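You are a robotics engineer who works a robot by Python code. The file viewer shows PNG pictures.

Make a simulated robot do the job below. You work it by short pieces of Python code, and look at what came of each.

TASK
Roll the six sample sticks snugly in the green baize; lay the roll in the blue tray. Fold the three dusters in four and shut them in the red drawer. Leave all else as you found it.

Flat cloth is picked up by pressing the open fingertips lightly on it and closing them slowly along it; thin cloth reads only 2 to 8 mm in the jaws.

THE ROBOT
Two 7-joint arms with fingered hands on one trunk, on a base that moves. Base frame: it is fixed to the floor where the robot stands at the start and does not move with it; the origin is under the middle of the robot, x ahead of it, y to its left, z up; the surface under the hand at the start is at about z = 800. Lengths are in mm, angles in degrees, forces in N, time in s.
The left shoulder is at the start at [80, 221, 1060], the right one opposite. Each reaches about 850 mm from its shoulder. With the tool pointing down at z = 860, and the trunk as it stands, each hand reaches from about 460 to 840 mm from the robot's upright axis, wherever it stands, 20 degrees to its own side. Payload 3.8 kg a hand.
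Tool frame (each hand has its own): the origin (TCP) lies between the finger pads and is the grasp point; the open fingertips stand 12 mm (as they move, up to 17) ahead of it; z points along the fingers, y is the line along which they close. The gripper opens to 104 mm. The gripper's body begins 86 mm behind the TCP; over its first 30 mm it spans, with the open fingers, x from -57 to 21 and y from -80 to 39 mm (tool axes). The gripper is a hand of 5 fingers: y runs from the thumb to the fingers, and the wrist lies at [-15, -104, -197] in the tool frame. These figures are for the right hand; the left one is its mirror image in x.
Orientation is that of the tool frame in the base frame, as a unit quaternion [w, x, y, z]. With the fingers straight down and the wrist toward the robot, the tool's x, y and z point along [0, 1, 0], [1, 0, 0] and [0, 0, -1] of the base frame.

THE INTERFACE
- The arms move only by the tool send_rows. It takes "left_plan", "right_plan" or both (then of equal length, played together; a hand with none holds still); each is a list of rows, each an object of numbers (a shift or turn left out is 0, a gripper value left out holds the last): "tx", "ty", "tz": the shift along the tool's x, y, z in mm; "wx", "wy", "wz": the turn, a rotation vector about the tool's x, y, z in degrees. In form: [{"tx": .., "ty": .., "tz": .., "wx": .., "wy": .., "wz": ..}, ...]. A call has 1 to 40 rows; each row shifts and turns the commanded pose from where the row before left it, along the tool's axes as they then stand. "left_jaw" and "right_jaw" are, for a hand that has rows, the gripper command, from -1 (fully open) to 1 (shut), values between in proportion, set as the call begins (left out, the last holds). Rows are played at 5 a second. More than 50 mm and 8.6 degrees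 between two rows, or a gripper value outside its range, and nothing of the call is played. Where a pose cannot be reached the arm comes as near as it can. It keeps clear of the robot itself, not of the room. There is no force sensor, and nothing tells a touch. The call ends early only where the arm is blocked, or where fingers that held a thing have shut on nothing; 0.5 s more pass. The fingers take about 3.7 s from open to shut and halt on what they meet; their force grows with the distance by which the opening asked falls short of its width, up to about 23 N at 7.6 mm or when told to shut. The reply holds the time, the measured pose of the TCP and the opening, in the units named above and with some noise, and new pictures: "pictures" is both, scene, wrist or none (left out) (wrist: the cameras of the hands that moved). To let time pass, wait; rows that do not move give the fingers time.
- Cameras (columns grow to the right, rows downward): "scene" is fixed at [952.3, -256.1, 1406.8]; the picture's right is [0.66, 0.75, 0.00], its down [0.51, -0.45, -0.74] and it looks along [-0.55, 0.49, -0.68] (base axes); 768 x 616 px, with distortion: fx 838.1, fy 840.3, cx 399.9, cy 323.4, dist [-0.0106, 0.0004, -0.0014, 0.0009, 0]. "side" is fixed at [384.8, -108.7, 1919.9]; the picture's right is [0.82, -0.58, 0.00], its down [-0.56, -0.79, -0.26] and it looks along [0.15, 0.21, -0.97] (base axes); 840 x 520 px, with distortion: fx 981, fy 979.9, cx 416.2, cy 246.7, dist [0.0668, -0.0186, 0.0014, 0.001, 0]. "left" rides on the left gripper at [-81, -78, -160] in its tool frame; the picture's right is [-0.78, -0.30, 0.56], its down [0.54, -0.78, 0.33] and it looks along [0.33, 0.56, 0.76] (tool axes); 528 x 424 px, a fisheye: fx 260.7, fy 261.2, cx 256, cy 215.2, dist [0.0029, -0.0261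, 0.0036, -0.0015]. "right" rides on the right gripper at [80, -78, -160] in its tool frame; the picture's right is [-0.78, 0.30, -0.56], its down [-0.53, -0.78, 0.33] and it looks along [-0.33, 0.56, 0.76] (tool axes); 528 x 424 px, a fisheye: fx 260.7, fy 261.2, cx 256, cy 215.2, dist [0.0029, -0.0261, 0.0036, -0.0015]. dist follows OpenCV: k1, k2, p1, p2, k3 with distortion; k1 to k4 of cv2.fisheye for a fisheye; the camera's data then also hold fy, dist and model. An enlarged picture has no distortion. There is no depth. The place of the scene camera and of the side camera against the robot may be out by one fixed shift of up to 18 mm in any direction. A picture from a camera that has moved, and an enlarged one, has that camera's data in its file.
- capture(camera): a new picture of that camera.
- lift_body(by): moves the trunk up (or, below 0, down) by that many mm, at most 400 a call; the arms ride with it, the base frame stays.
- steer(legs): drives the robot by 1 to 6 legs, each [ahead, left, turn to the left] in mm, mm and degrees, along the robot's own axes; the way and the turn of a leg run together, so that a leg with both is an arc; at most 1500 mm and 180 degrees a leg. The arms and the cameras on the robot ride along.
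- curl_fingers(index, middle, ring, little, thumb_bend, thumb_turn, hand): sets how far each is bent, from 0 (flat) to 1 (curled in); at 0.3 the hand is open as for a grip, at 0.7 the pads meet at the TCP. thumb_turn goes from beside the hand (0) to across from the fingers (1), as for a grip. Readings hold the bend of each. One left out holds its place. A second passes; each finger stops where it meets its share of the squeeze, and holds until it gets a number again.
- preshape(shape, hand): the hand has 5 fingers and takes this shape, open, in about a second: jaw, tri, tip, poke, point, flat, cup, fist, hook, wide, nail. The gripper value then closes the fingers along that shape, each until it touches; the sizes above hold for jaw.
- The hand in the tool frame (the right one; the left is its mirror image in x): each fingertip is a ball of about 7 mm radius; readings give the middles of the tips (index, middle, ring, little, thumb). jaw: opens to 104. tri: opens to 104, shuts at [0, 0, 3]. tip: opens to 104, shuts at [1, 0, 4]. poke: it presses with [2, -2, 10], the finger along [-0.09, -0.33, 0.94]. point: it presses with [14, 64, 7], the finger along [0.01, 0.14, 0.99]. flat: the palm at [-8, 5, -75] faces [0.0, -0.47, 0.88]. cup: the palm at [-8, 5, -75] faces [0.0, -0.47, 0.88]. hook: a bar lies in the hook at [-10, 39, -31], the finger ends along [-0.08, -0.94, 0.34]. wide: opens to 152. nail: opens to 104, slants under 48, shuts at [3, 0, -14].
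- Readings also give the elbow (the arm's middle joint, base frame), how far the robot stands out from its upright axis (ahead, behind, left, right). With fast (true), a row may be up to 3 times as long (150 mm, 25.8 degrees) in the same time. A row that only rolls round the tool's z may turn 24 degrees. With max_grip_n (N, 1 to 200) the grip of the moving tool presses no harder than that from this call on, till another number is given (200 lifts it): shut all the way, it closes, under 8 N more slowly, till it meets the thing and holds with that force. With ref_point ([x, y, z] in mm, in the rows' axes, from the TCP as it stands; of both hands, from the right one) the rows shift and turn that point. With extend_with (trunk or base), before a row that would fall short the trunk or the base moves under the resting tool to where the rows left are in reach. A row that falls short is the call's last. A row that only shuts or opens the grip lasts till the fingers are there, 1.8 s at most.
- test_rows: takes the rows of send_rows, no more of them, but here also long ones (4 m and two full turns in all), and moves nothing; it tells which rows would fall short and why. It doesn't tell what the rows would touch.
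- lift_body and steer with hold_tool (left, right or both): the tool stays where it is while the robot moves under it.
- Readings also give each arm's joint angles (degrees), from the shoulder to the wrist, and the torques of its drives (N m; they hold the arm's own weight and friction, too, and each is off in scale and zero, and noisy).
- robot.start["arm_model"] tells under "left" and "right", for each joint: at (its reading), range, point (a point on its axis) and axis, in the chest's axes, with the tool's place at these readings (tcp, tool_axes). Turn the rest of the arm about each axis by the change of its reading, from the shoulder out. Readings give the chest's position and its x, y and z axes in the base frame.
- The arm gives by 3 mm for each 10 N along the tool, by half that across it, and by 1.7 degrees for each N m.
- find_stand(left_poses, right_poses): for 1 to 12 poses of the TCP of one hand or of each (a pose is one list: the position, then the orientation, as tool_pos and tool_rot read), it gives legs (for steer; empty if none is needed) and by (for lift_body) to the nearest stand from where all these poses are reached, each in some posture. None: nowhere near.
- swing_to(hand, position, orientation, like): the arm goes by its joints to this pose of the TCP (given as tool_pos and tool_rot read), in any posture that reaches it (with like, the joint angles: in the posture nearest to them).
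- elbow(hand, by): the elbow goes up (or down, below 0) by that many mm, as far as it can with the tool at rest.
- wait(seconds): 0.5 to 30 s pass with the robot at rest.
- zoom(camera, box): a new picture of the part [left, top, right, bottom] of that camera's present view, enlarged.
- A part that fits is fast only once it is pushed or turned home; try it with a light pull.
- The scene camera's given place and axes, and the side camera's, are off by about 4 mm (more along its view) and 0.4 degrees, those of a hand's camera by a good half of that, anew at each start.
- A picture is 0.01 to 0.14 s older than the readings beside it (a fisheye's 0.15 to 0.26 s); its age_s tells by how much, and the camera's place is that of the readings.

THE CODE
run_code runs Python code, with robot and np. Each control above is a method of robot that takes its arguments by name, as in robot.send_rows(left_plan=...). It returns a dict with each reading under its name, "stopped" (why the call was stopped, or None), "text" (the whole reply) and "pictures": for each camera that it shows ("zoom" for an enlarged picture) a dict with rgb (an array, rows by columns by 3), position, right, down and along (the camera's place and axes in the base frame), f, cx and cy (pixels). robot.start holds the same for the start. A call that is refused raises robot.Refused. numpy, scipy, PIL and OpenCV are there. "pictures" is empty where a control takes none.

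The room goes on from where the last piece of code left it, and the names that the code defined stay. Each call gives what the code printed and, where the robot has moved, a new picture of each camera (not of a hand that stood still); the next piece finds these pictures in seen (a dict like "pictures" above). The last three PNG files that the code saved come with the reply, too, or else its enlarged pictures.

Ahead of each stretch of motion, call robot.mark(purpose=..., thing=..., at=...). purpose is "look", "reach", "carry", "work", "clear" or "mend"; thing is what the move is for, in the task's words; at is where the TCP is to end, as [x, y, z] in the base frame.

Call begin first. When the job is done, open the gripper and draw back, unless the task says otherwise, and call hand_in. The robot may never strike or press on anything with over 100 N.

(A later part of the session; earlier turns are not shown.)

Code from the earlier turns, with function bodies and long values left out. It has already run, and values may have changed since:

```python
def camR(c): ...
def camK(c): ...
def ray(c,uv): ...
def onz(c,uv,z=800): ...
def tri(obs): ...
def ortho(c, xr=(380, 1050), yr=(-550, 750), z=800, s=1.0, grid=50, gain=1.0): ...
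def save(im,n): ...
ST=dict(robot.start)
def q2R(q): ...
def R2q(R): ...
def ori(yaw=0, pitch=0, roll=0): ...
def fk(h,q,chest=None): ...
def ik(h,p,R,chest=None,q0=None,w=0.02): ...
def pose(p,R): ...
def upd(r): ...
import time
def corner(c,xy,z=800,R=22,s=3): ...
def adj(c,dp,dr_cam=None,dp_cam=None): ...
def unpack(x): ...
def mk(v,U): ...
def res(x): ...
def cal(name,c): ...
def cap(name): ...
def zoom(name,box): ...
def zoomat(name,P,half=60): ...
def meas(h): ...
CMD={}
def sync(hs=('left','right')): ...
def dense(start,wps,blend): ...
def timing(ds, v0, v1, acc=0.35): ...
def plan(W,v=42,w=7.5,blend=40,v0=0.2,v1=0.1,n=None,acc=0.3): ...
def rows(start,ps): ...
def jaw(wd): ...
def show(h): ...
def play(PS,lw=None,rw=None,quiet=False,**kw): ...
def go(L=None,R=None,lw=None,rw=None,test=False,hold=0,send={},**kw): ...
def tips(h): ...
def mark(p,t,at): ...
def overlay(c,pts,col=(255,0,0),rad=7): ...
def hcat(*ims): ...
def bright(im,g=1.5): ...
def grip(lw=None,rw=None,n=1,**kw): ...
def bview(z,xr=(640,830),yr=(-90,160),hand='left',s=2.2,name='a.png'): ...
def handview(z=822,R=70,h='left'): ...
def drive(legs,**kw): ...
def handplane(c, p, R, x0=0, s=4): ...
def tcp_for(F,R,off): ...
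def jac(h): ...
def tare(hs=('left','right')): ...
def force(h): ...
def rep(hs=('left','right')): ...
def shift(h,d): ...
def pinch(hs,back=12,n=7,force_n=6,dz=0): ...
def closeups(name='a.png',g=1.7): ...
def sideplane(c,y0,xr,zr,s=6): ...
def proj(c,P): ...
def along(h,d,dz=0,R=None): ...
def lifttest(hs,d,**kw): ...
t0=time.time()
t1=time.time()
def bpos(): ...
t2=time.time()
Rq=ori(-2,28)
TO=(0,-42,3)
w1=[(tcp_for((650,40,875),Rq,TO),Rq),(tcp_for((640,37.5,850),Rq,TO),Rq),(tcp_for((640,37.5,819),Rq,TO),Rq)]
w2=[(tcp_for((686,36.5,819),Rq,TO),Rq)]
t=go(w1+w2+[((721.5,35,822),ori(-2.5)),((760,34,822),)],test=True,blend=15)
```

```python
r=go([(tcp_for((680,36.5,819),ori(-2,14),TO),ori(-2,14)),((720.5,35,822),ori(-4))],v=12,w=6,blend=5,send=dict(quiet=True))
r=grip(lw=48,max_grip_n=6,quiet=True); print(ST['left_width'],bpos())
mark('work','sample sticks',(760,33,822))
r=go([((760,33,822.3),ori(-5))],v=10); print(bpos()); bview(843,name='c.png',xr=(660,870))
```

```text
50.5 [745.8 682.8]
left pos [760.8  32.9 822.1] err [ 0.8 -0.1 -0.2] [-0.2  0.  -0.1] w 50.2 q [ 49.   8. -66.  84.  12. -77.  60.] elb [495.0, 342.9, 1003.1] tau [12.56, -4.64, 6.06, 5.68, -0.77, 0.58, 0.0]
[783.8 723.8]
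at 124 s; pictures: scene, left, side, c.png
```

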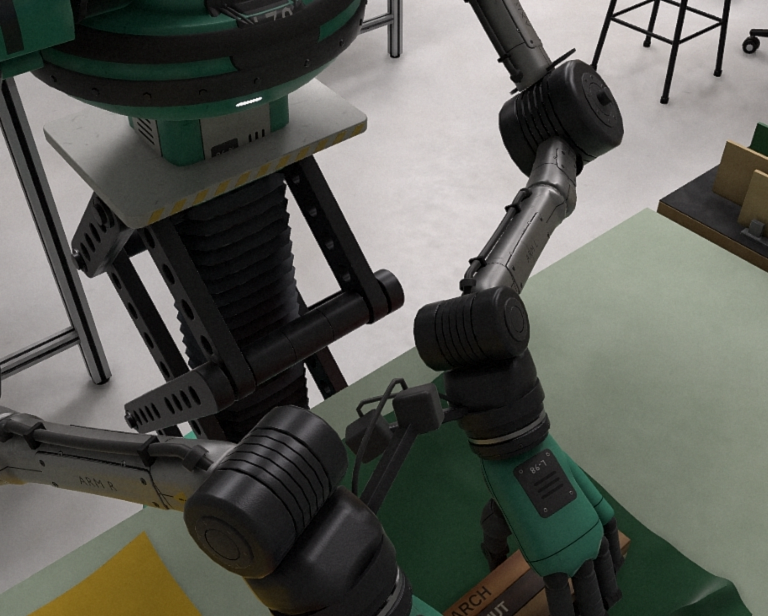

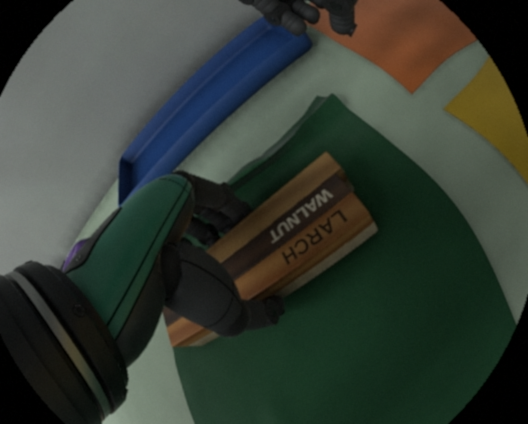

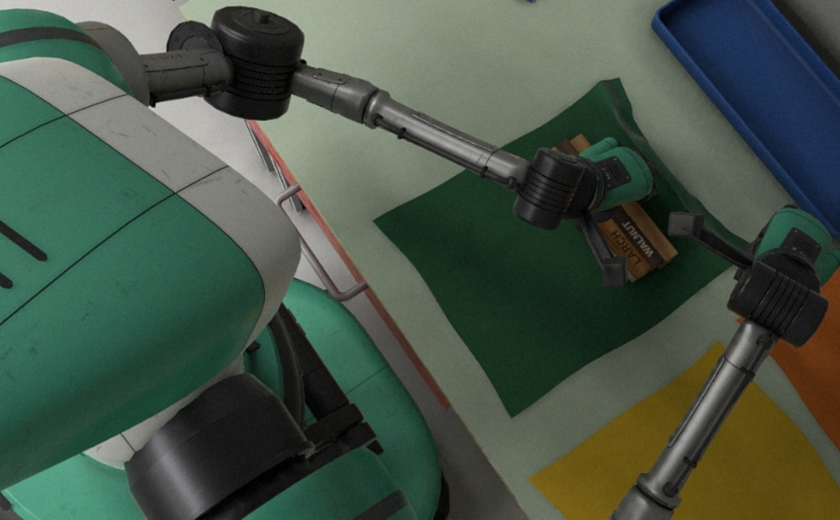

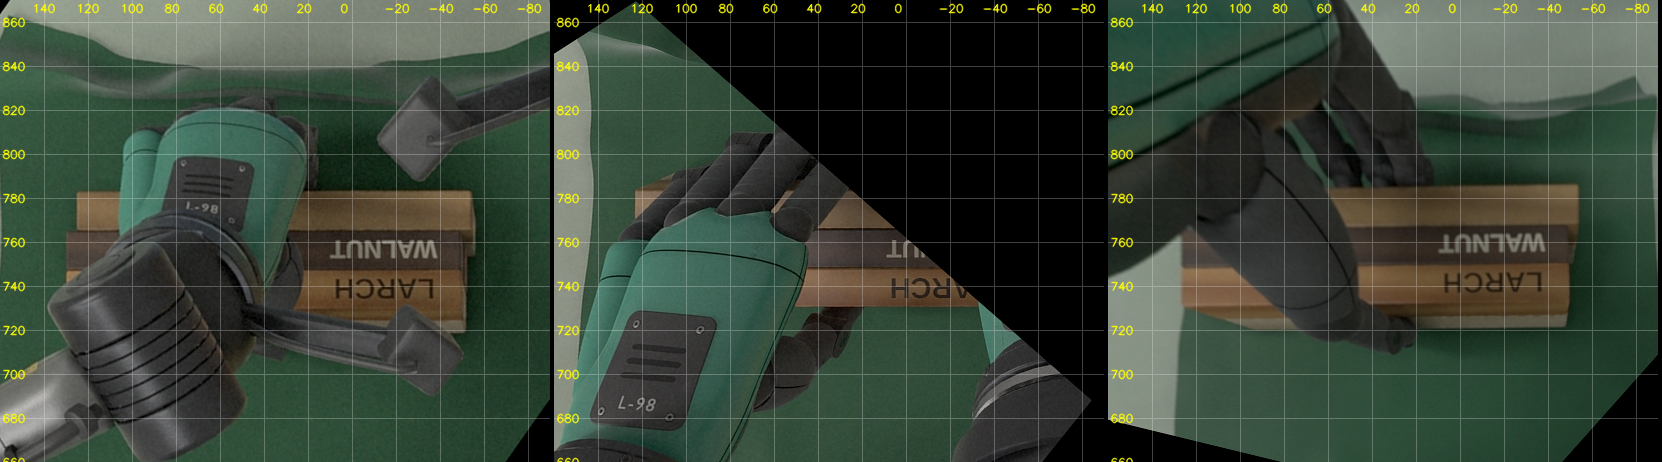

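```python
mark('clear','sample sticks',(760,33,870)); r=grip(lw=62,max_grip_n=12,quiet=True)
RL=ori(-12,0.5); RR=ori(12,0.5)
mark('reach','green baize',(846,128,817))
r=go([((761,35,875),)],[((832,-100,885),)],v=25,v1=0.4,send=dict(quiet=True))
r=go([((835,120,875),RL),((846,128,842),RL)],[((838,-68,865),RR),((842,-58,842),RR)],lw=38,rw=38,v0=0.3,blend=25)
save(hcat(handview(815,h='left'),handview(815,h='right')),'a.png')
kw=dict(xr=(700,900),yr=(-130,210),z=815,s=1.7,gain=1.8,grid=20)
save(hcat(ortho(cap('side'),**kw),ortho(cap('left'),**kw),ortho(cap('right'),**kw)),'b.png'); closeups('c.png'); print(bpos())
```

```text
left pos [846.9 128.  842.3] err [0.9 0.  0.3] [-0.1  0.4 -0. ] w 38.6 q [ 54.  18. -58.  78.  26. -65.  40.] elb [507.9, 391.8, 1028.9] tau [13.29, -1.88, 5.84, 4.74, -0.56, 0.63, 0.07]
right pos [842.9 -58.5 841.8] err [ 0.9 -0.5 -0.2] [-0.2  0.2 -0.1] w 38.6 q [ 36.  23. -29.  87.  26. -68.  14.] elb [442.0, -216.9, 982.9] tau [9.53, 0.87, 5.12, 3.35, -0.4, 0.87, -0.06]
[783.2 718. ]
at 128 s; pictures: scene, right, left, side, a.png, b.png, c.png
```

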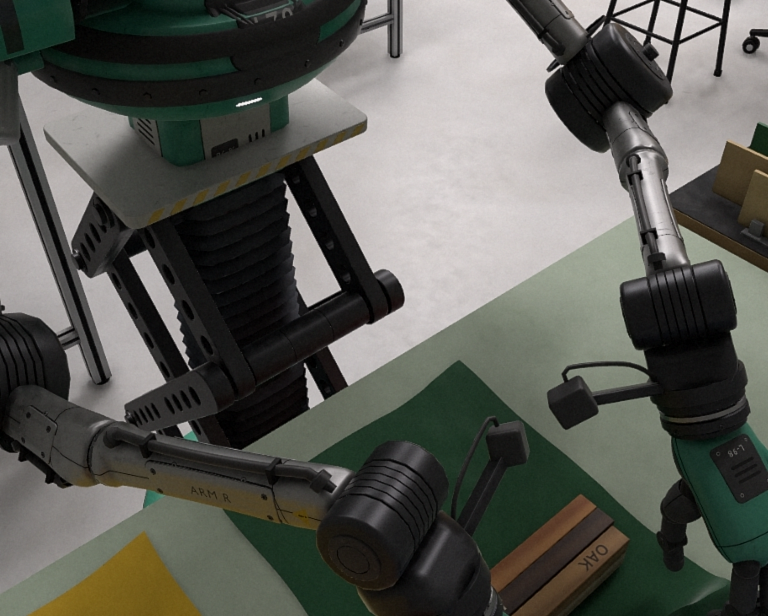

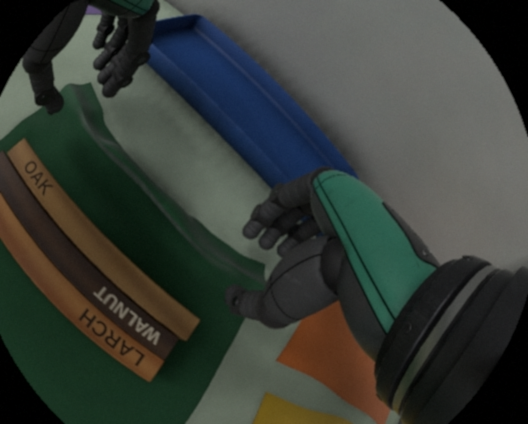

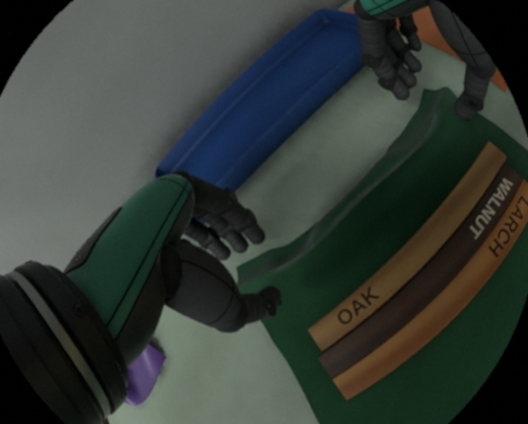

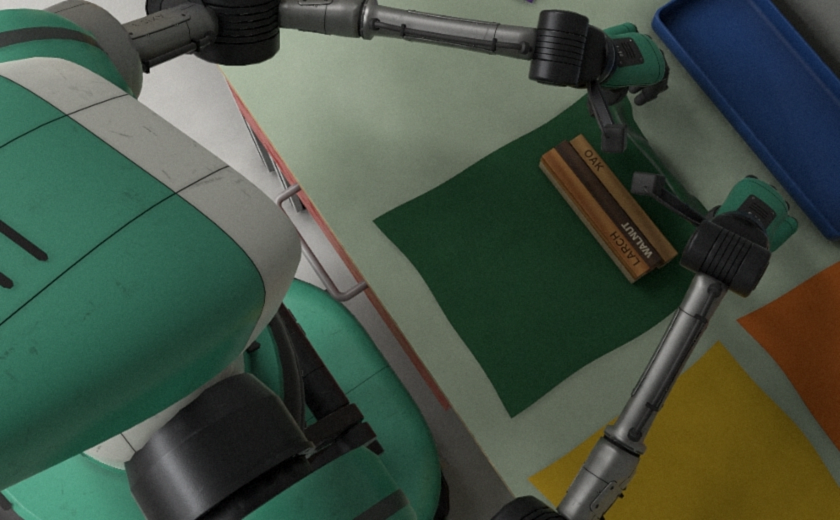

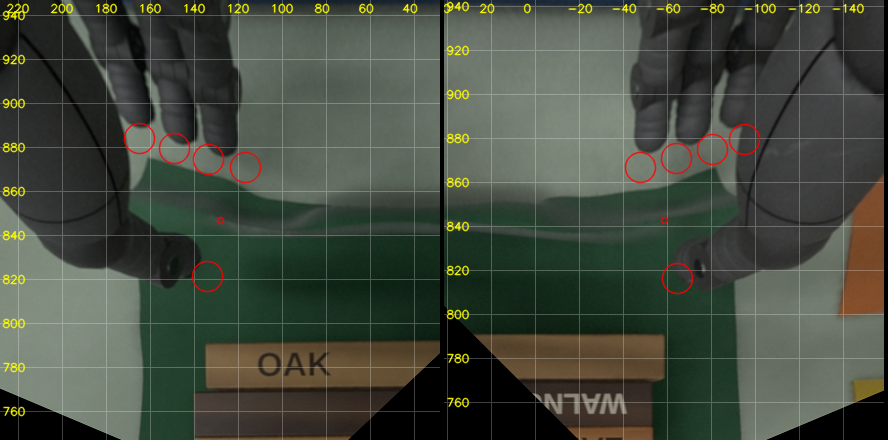

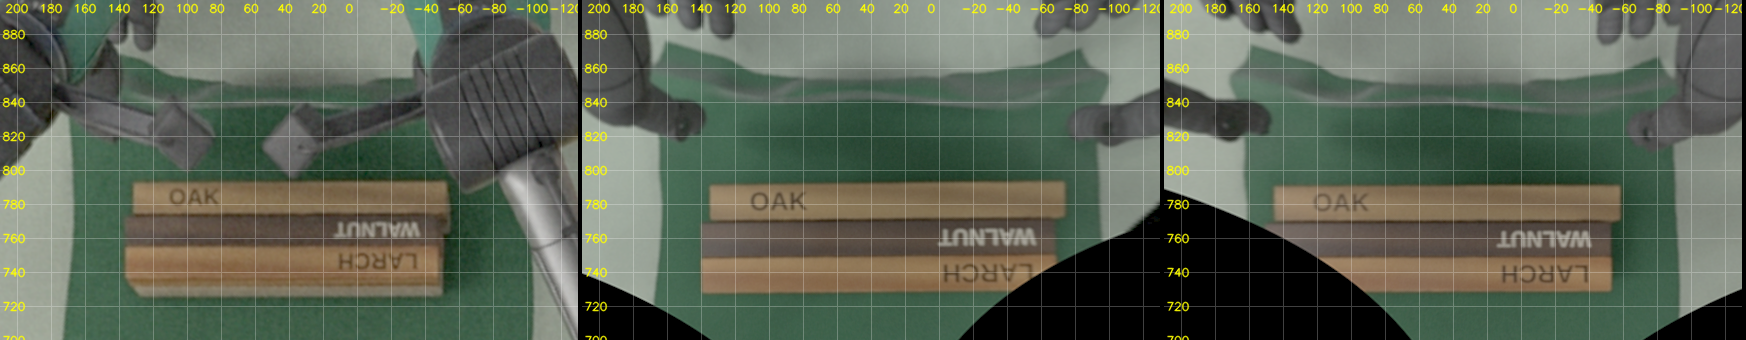

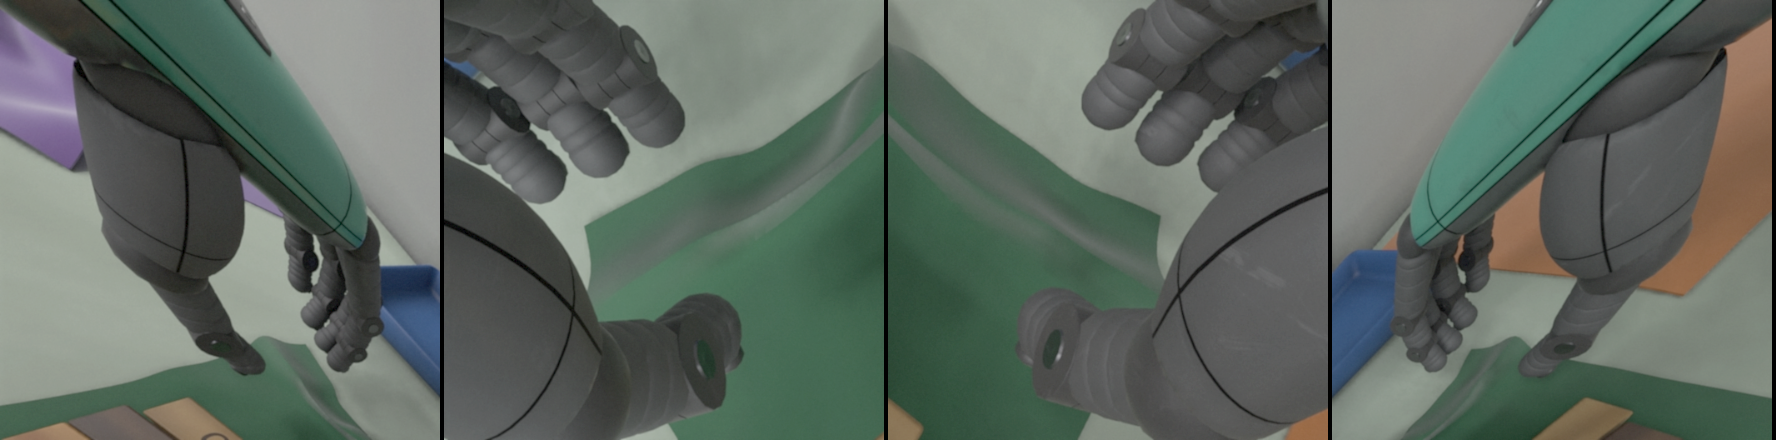

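```python
tare()
r=go([((846,128,816.3),)],[((840.5,-58,815.8),)],v=14,send=dict(quiet=True)); rep(); print(ST['time_s'],bpos())
mark('work','green baize',(790,128,885))
r=grip(0,0,max_grip_n=25,quiet=True); rep(); print(ST['time_s'],bpos())
r=go([((838,128,850),ori(-12,8)),((800,128,882),ori(-12,18))],[((834,-58,850),ori(12,8)),((797,-58,882),ori(12,18))],v=24,blend=25,send=dict(quiet=True)); rep(); print(ST['time_s'],bpos())
closeups('b.png'); bview(843,hand=None,name='c.png',xr=(660,870))
```

```text
left z 816.5 cmd 816.3 F (array([ 1.6, -0.1, -0.5]), 0.7) w 38.6 tips [ 26.    4.1  26.    4.3  27.4   1.6 -26.5   3.1]
right z 816.2 cmd 815.8 F (array([ 0.6,  0.2, -0.7]), -0.2) w 38.6 tips [ 25.5   2.9  26.    3.2  26.7   0.1 -27.1   3.3]
129.6 [783.2 717.2]
left z 817.6 cmd 816.3 F (array([ 0.3, -1.9,  0.9]), 1.9) w 0.0 tips [ 2.   5.7  2.2  2.9  0.   1.4 -9.5  4.1]
right z 817.1 cmd 815.8 F (array([1.1, 2.4, 0.9]), 2.4) w 0.0 tips [ 4.5  5.3  1.5  5.2  0.5  1.1 -6.9  3.4]
132.5 [784.2 758.8 755.  708.8]
left z 882.6 cmd 882.0 F (array([ 1.1, -1.8, -0.7]), 0.4) w 0.0 tips [ 2.8  3.8  2.2  2.9 -0.2  1.2 -9.5  4.1]
right z 882.0 cmd 882.0 F (array([ 0.5,  1.4, -0.1]), 0.4) w 0.0 tips [ 4.5  5.3  0.7  4.   0.5  1.1 -6.9  3.4]
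134.2 [764.5 720.2 710.  701.2]
at 135 s; pictures: scene, right, left, side, b.png, c.png
```

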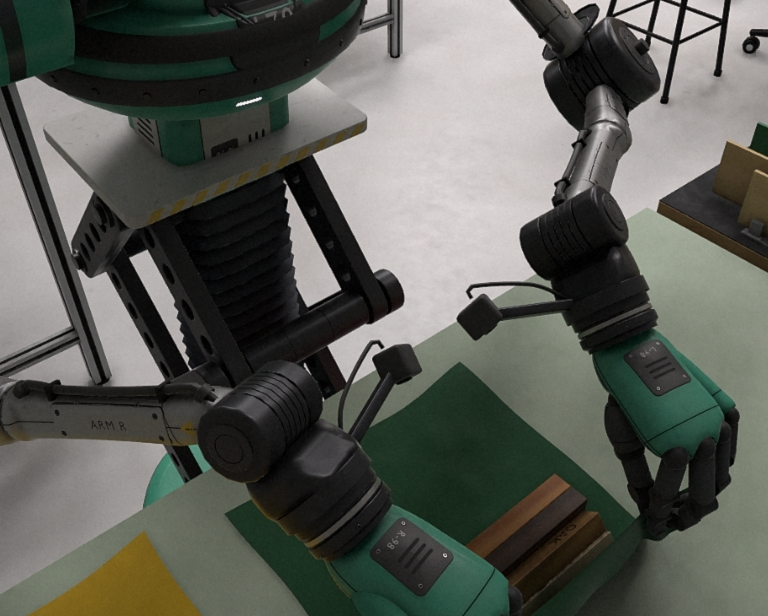

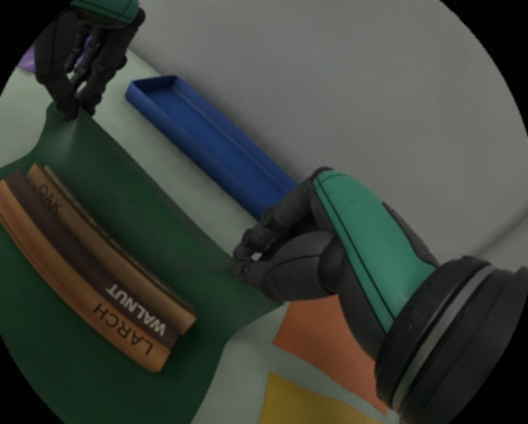

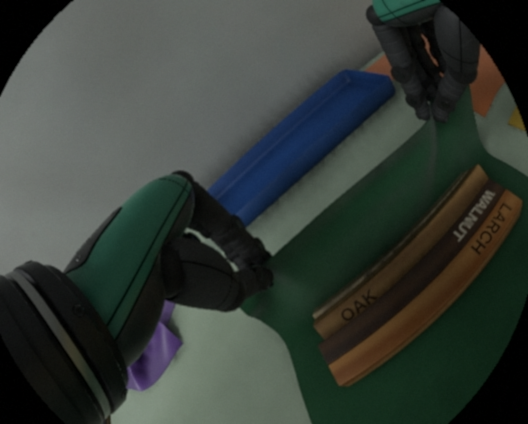

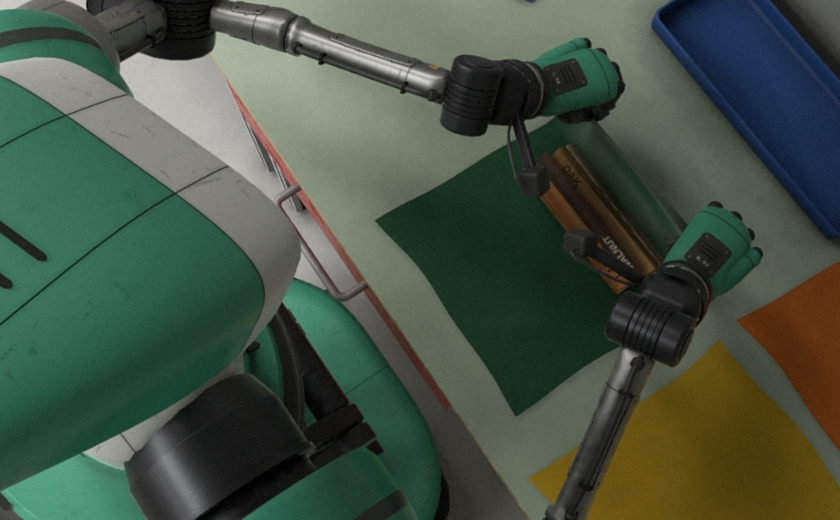

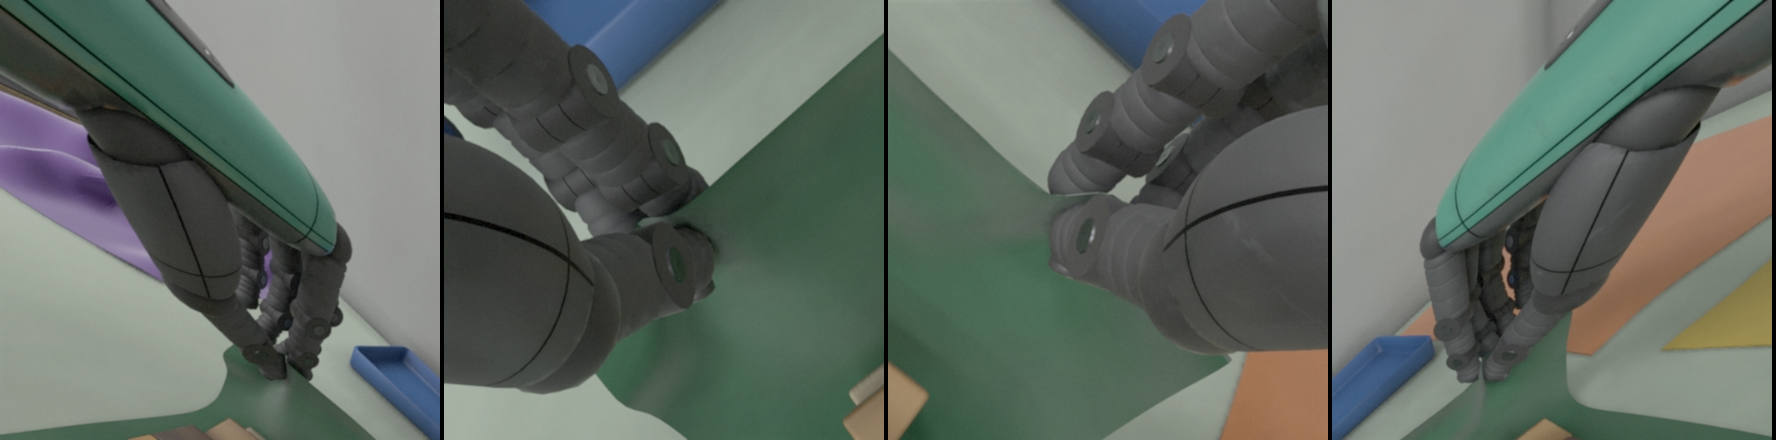

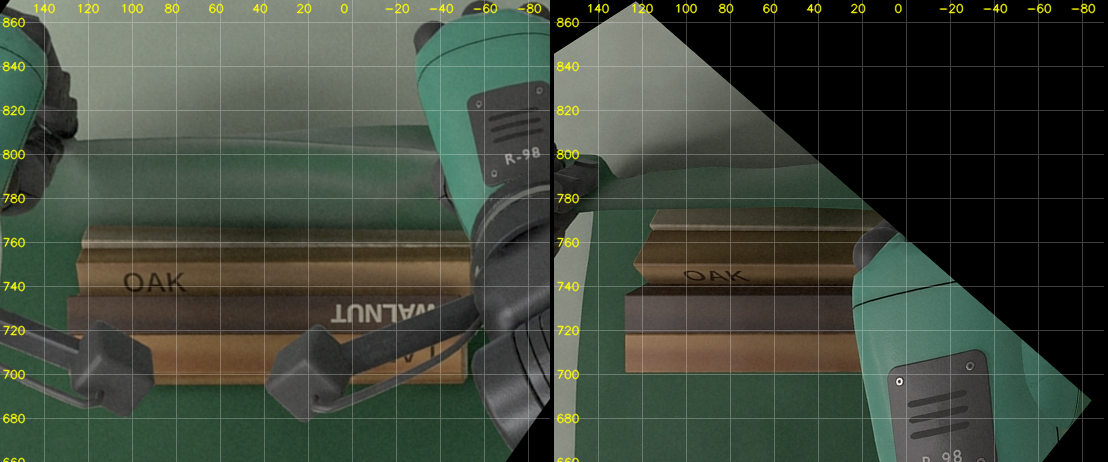

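```python
mark('work','green baize',(693,128,860))
r=go([((750,128,885),ori(-12,25)),((694,128,861),ori(-12,32))],[((747,-58,885),ori(12,25)),((691,-58,861),ori(12,32))],v=24,blend=30,send=dict(quiet=True)); rep(); print(ST['time_s'],bpos())
closeups('b.png'); bview(843,hand=None,name='c.png',xr=(620,830),yr=(-120,190),s=2)
```

```text
left z 861.1 cmd 861.0 F (array([ 9.9, -5.4, -3.9]), 1.9) w 0.0 tips [ 2.8  3.8  2.2  2.9 -0.2  1.2 -9.6  3.6]
right z 862.0 cmd 861.0 F (array([15.6,  3.8, -5.2]), 2.1) w 0.0 tips [ 4.5  5.3  0.7  4.   0.5  1.1 -6.9  3.4]
137.3 [684.8 683.8 679.  657. ]
at 137 s; pictures: scene, right, left, side, b.png, c.png
```

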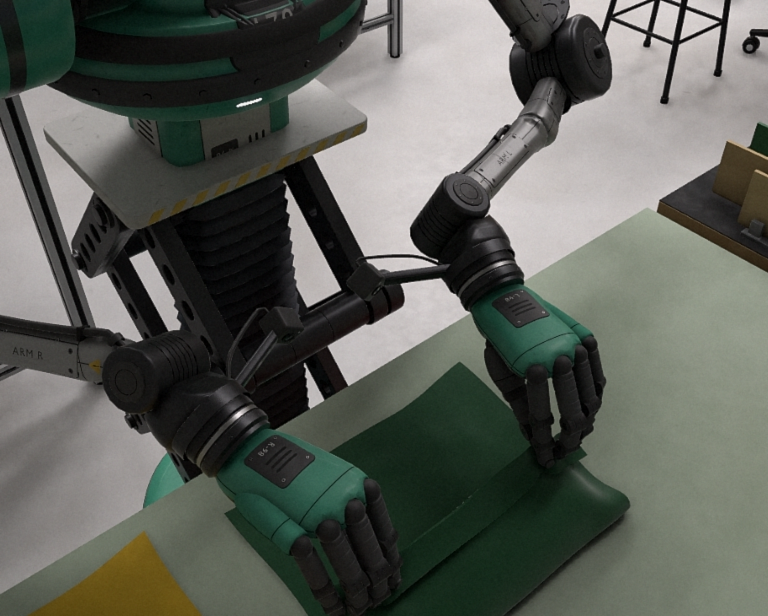

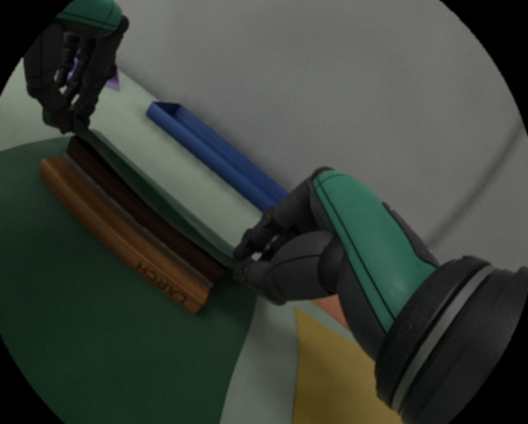

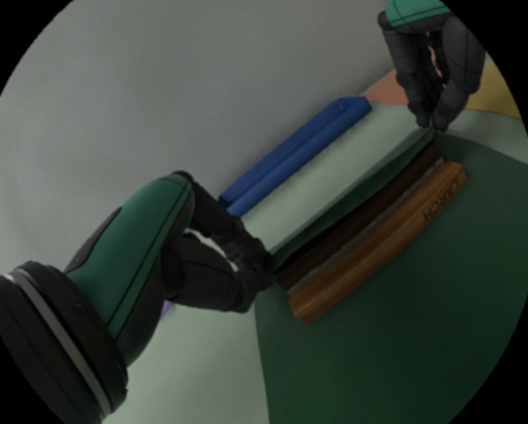

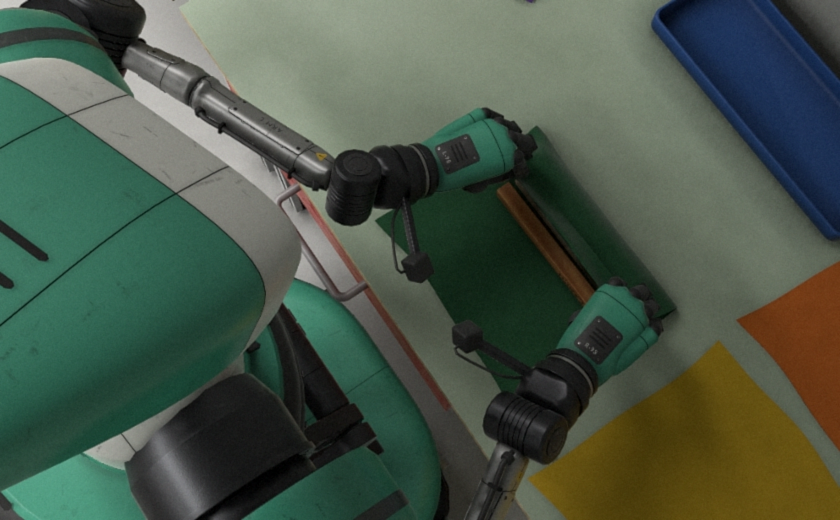

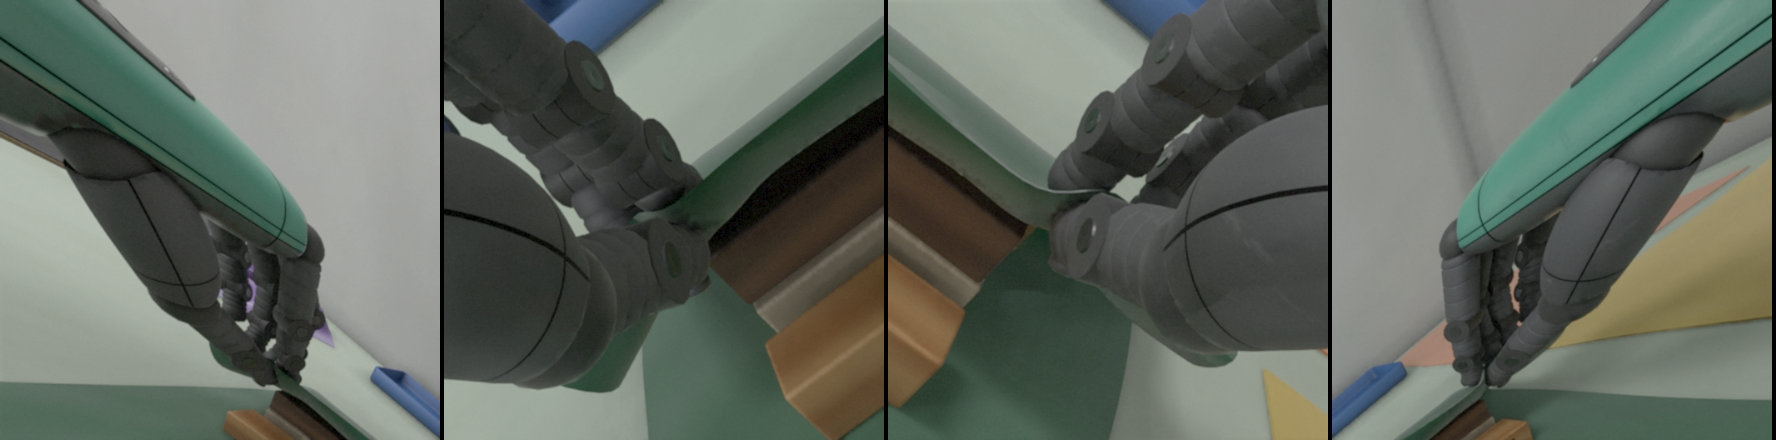

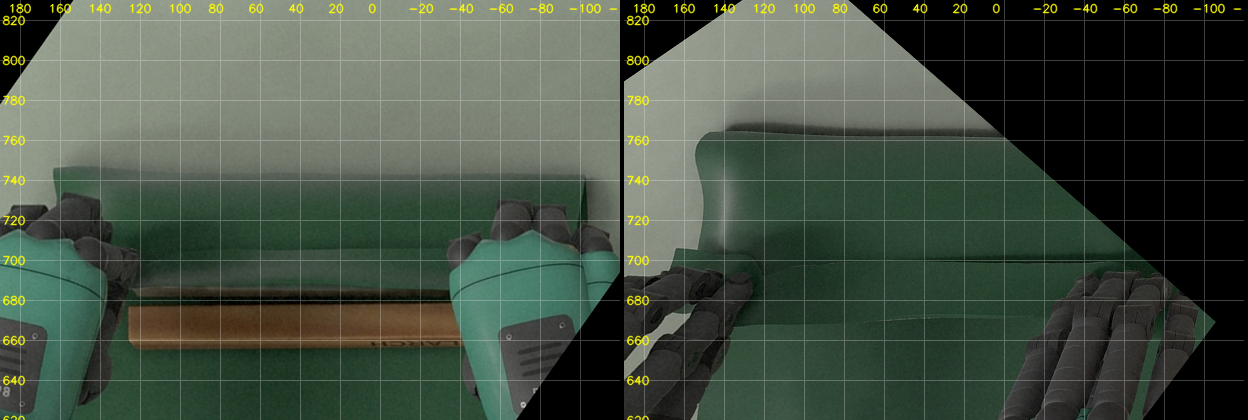

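```python
mark('clear','green baize',(680,140,910))
PS=plan({'left':[((690,130,866),),((672,140,915),ori(-12,20))],'right':[((687,-60,866),),((668,-80,915),ori(12,20))]},v=20,blend=8)
for h in PS: PS[h]=[CMD[h]]*3+PS[h]
r=play(PS,28,28,quiet=True); print(ST['time_s'],bpos())
closeups('b.png'); bview(835,hand=None,name='c.png',xr=(620,830),yr=(-120,190),s=2)
save(bright(hcat(zoomat('scene',(700,-60,825),90)['rgb'],zoomat('side',(700,40,825),110)['rgb']),1.7),'a.png')
```

```text
140.5 [679.2 657. ]
at 141 s; pictures: scene, right, left, side, b.png, c.png, a.png
```

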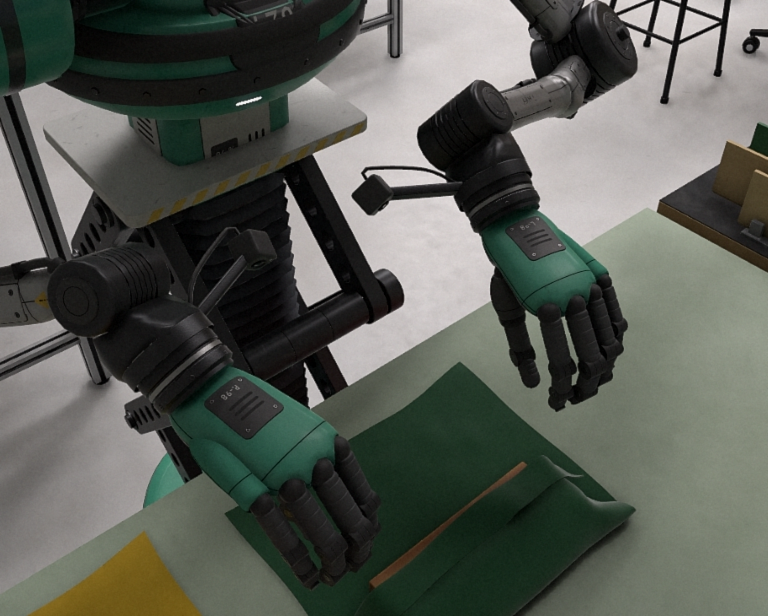

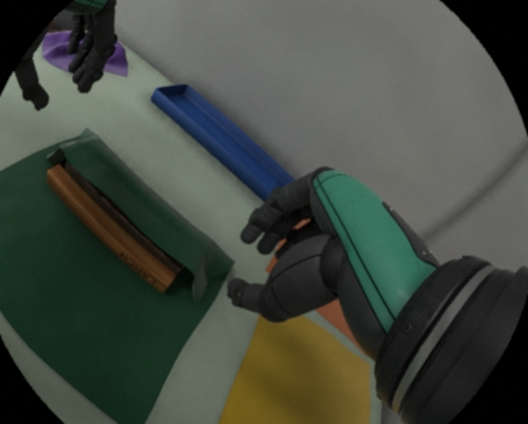

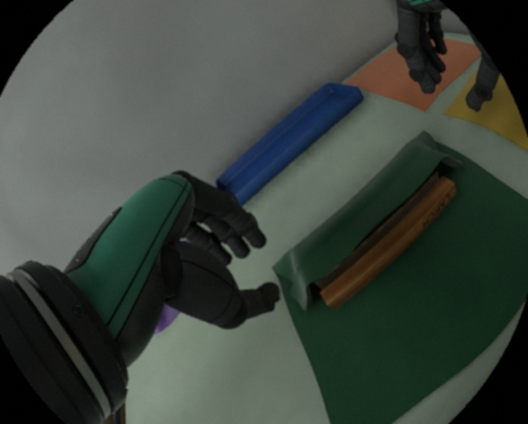

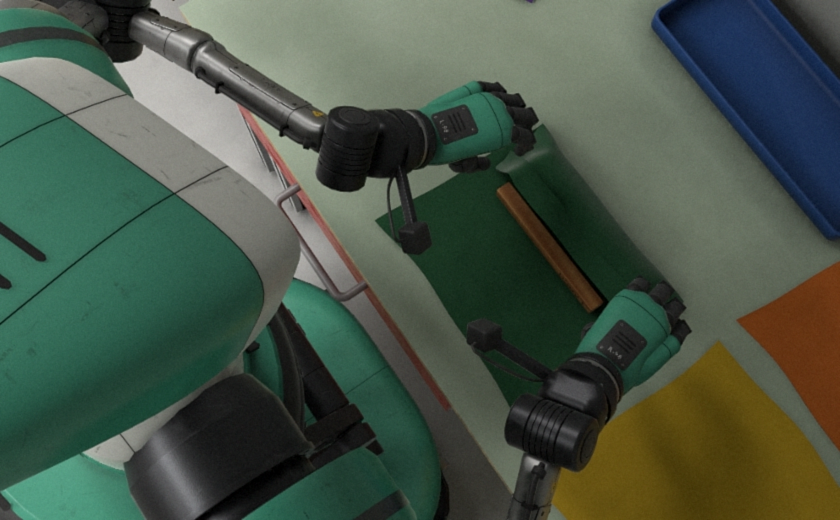

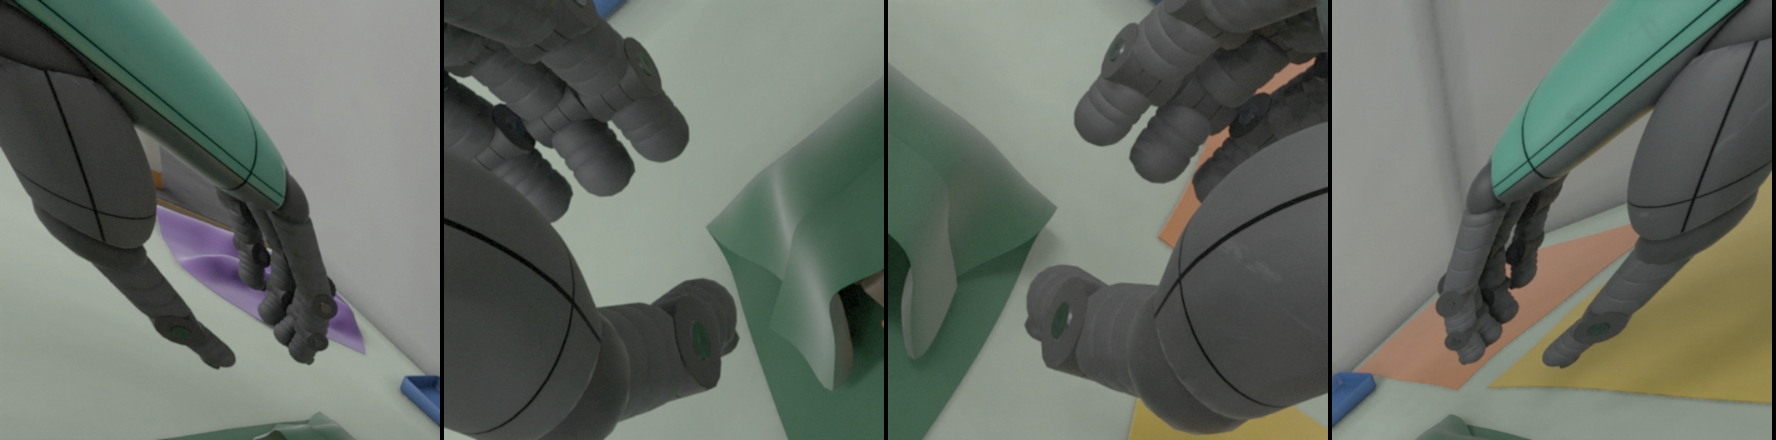

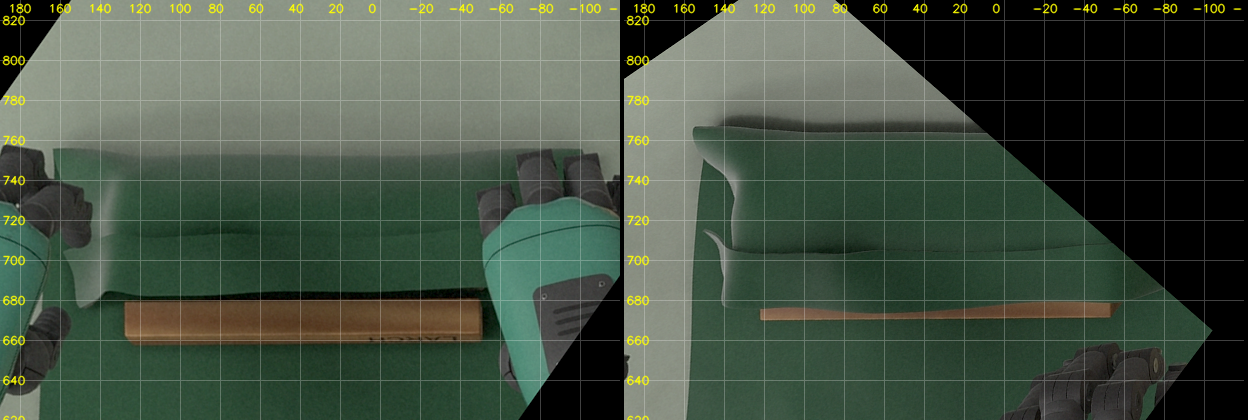

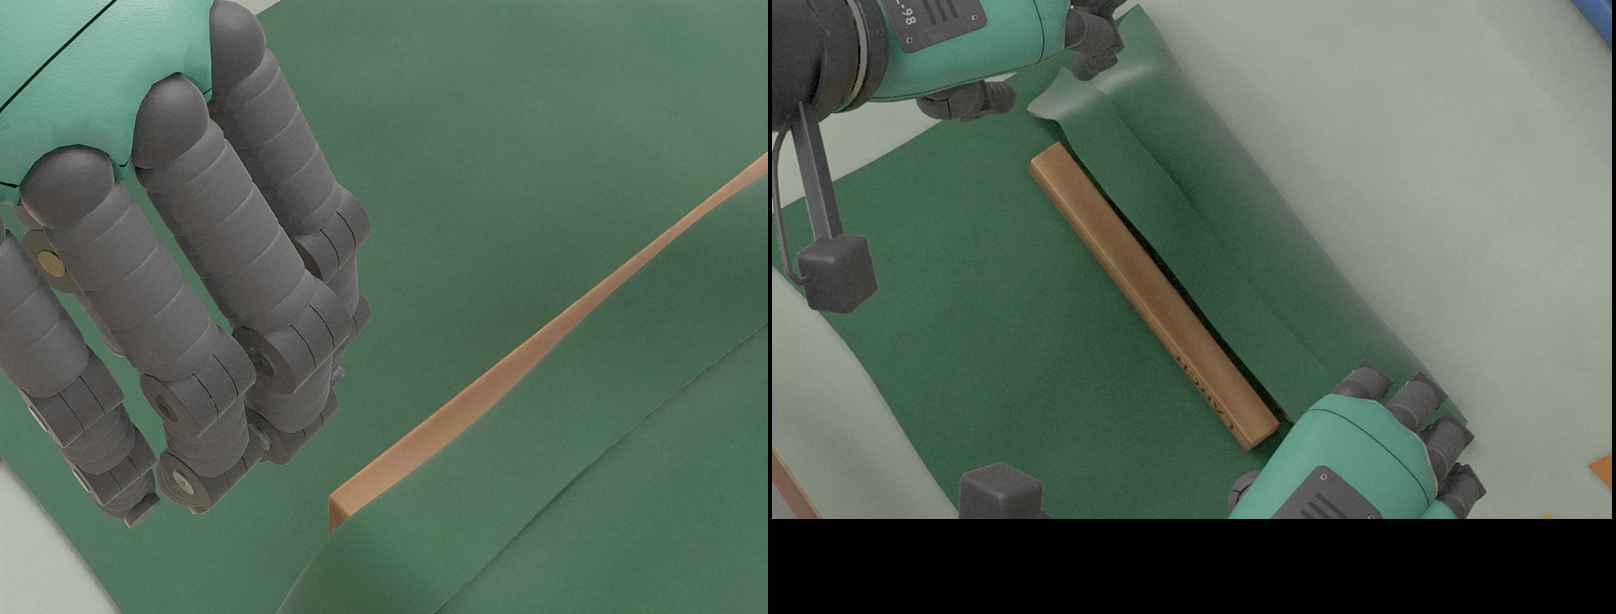

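```python
EL=[zoomat('scene',(710,140,830),55),zoomat('side',(705,140,830),45),zoomat('left',(705,145,830),42),zoomat('right',(705,145,830),35)]
ER=[zoomat('right',(705,-70,830),42),zoomat('left',(705,-70,830),35)]
save(bright(hcat(EL[0]['rgb'],EL[1]['rgb']),1.9),'a.png'); save(bright(hcat(EL[2]['rgb'],EL[3]['rgb']),1.9),'b.png'); save(bright(hcat(ER[0]['rgb'],ER[1]['rgb']),1.9),'c.png')
```

```text
at 141 s; pictures: a.png, b.png, c.png
```

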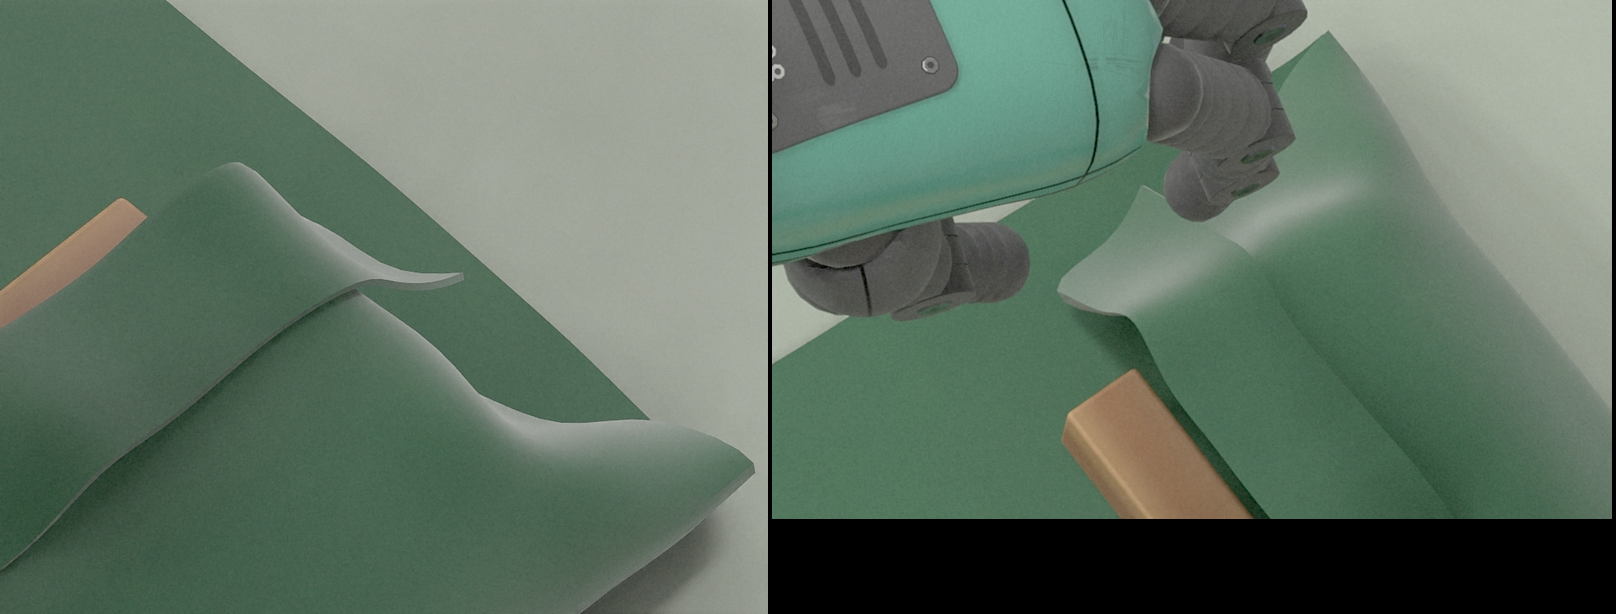

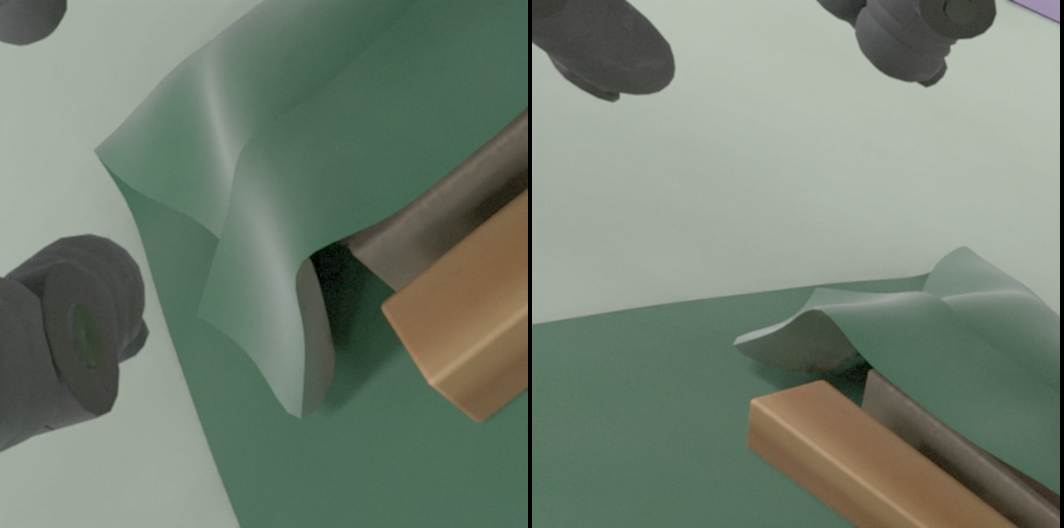

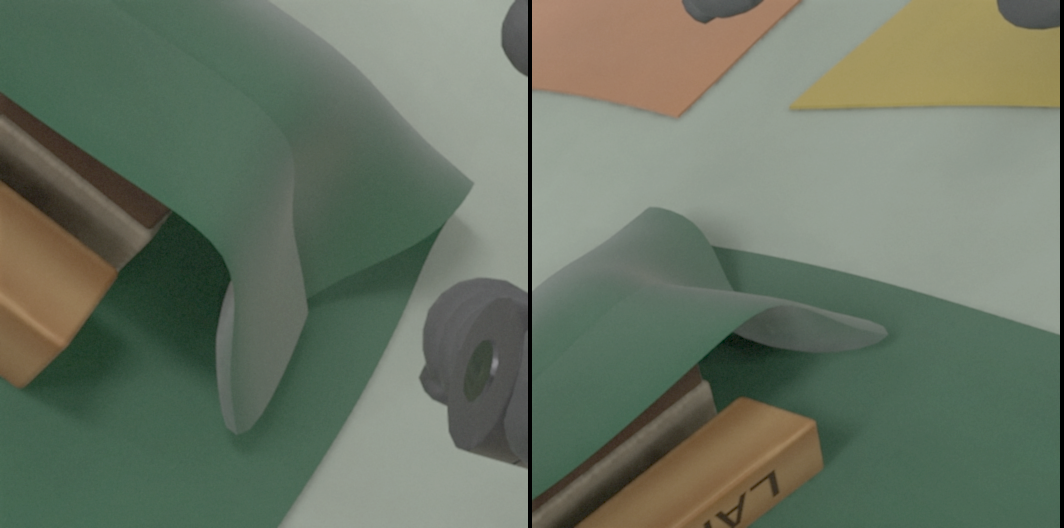

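```python
OFF={'left':np.array([3.5,-1.5,-1.5]),'right':np.array([2.,0,-1.5])}
def thumb_at(h,P,R,w): return (tcp_for(np.array(P,float)+OFF[h],R,(0,-(w/2+7.5),3)),R)
RL=ori(-12,38); RR=ori(12,38)
def both(pts,w,yl,yr,RL,RR): return [thumb_at('left',(x,yl,z),RL,w) for x,z in pts],[thumb_at('right',(x,yr,z),RR,w) for x,z in pts]
L,R_=both([(660,865),(664,836.5)],28,120,-46,RL,RR)
L2,R2=both([(679.5,836.5)],28,120,-46,RL,RR)
t=go(L+L2,R_+R2,test=True)
if 'short' not in t:
    mark('mend','green baize',L2[-1][0])
    r=go(L,R_,v=20,blend=12,send=dict(quiet=True)); r=go(L2,R2,v=6); print(tips('left')[4],tips('right')[4]); closeups('b.png')
```

```text
6 every row is in reach
left fingertips at the last pose, as now bent (base frame): [[715.0, 106.0, 861.0], [719.0, 122.0, 861.0], [720.0, 139.0, 864.0], [718.0, 155.0, 875.0], [683.0, 119.0, 836.0]]
right fingertips at the last pose, as now bent (base frame): [[714.0, -33.0, 861.0], [718.0, -50.0, 861.0], [720.0, -67.0, 864.0], [716.0, -83.0, 875.0], [681.0, -46.0, 835.0]]
left pos [698.1 115.3 850.8] err [ 0.3 -0.1  0.2] [-0.1  0.  -0.2] w 28.7 q [ 23.  35. -67. 117. -42. -59.  80.] elb [372.9, 475.2, 966.0] tau [6.91, -0.73, 4.59, 6.51, -0.97, 0.25, 0.06]
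right pos [696.4 -42.5 850.4] err [ 0.1  0.4 -0.2] [ 0.   0.2 -0.1] w 27.0 q [-19.  24. -14. 124. -16. -23.  33.] elb [196.8, -227.1, 945.1] tau [2.52, 1.14, 3.19, 4.3, -0.48, 1.12, -0.1]
[682.5 118.5 834.5] [681.6 -45.8 834.8]
at 144 s; pictures: scene, right, left, side, b.png
```

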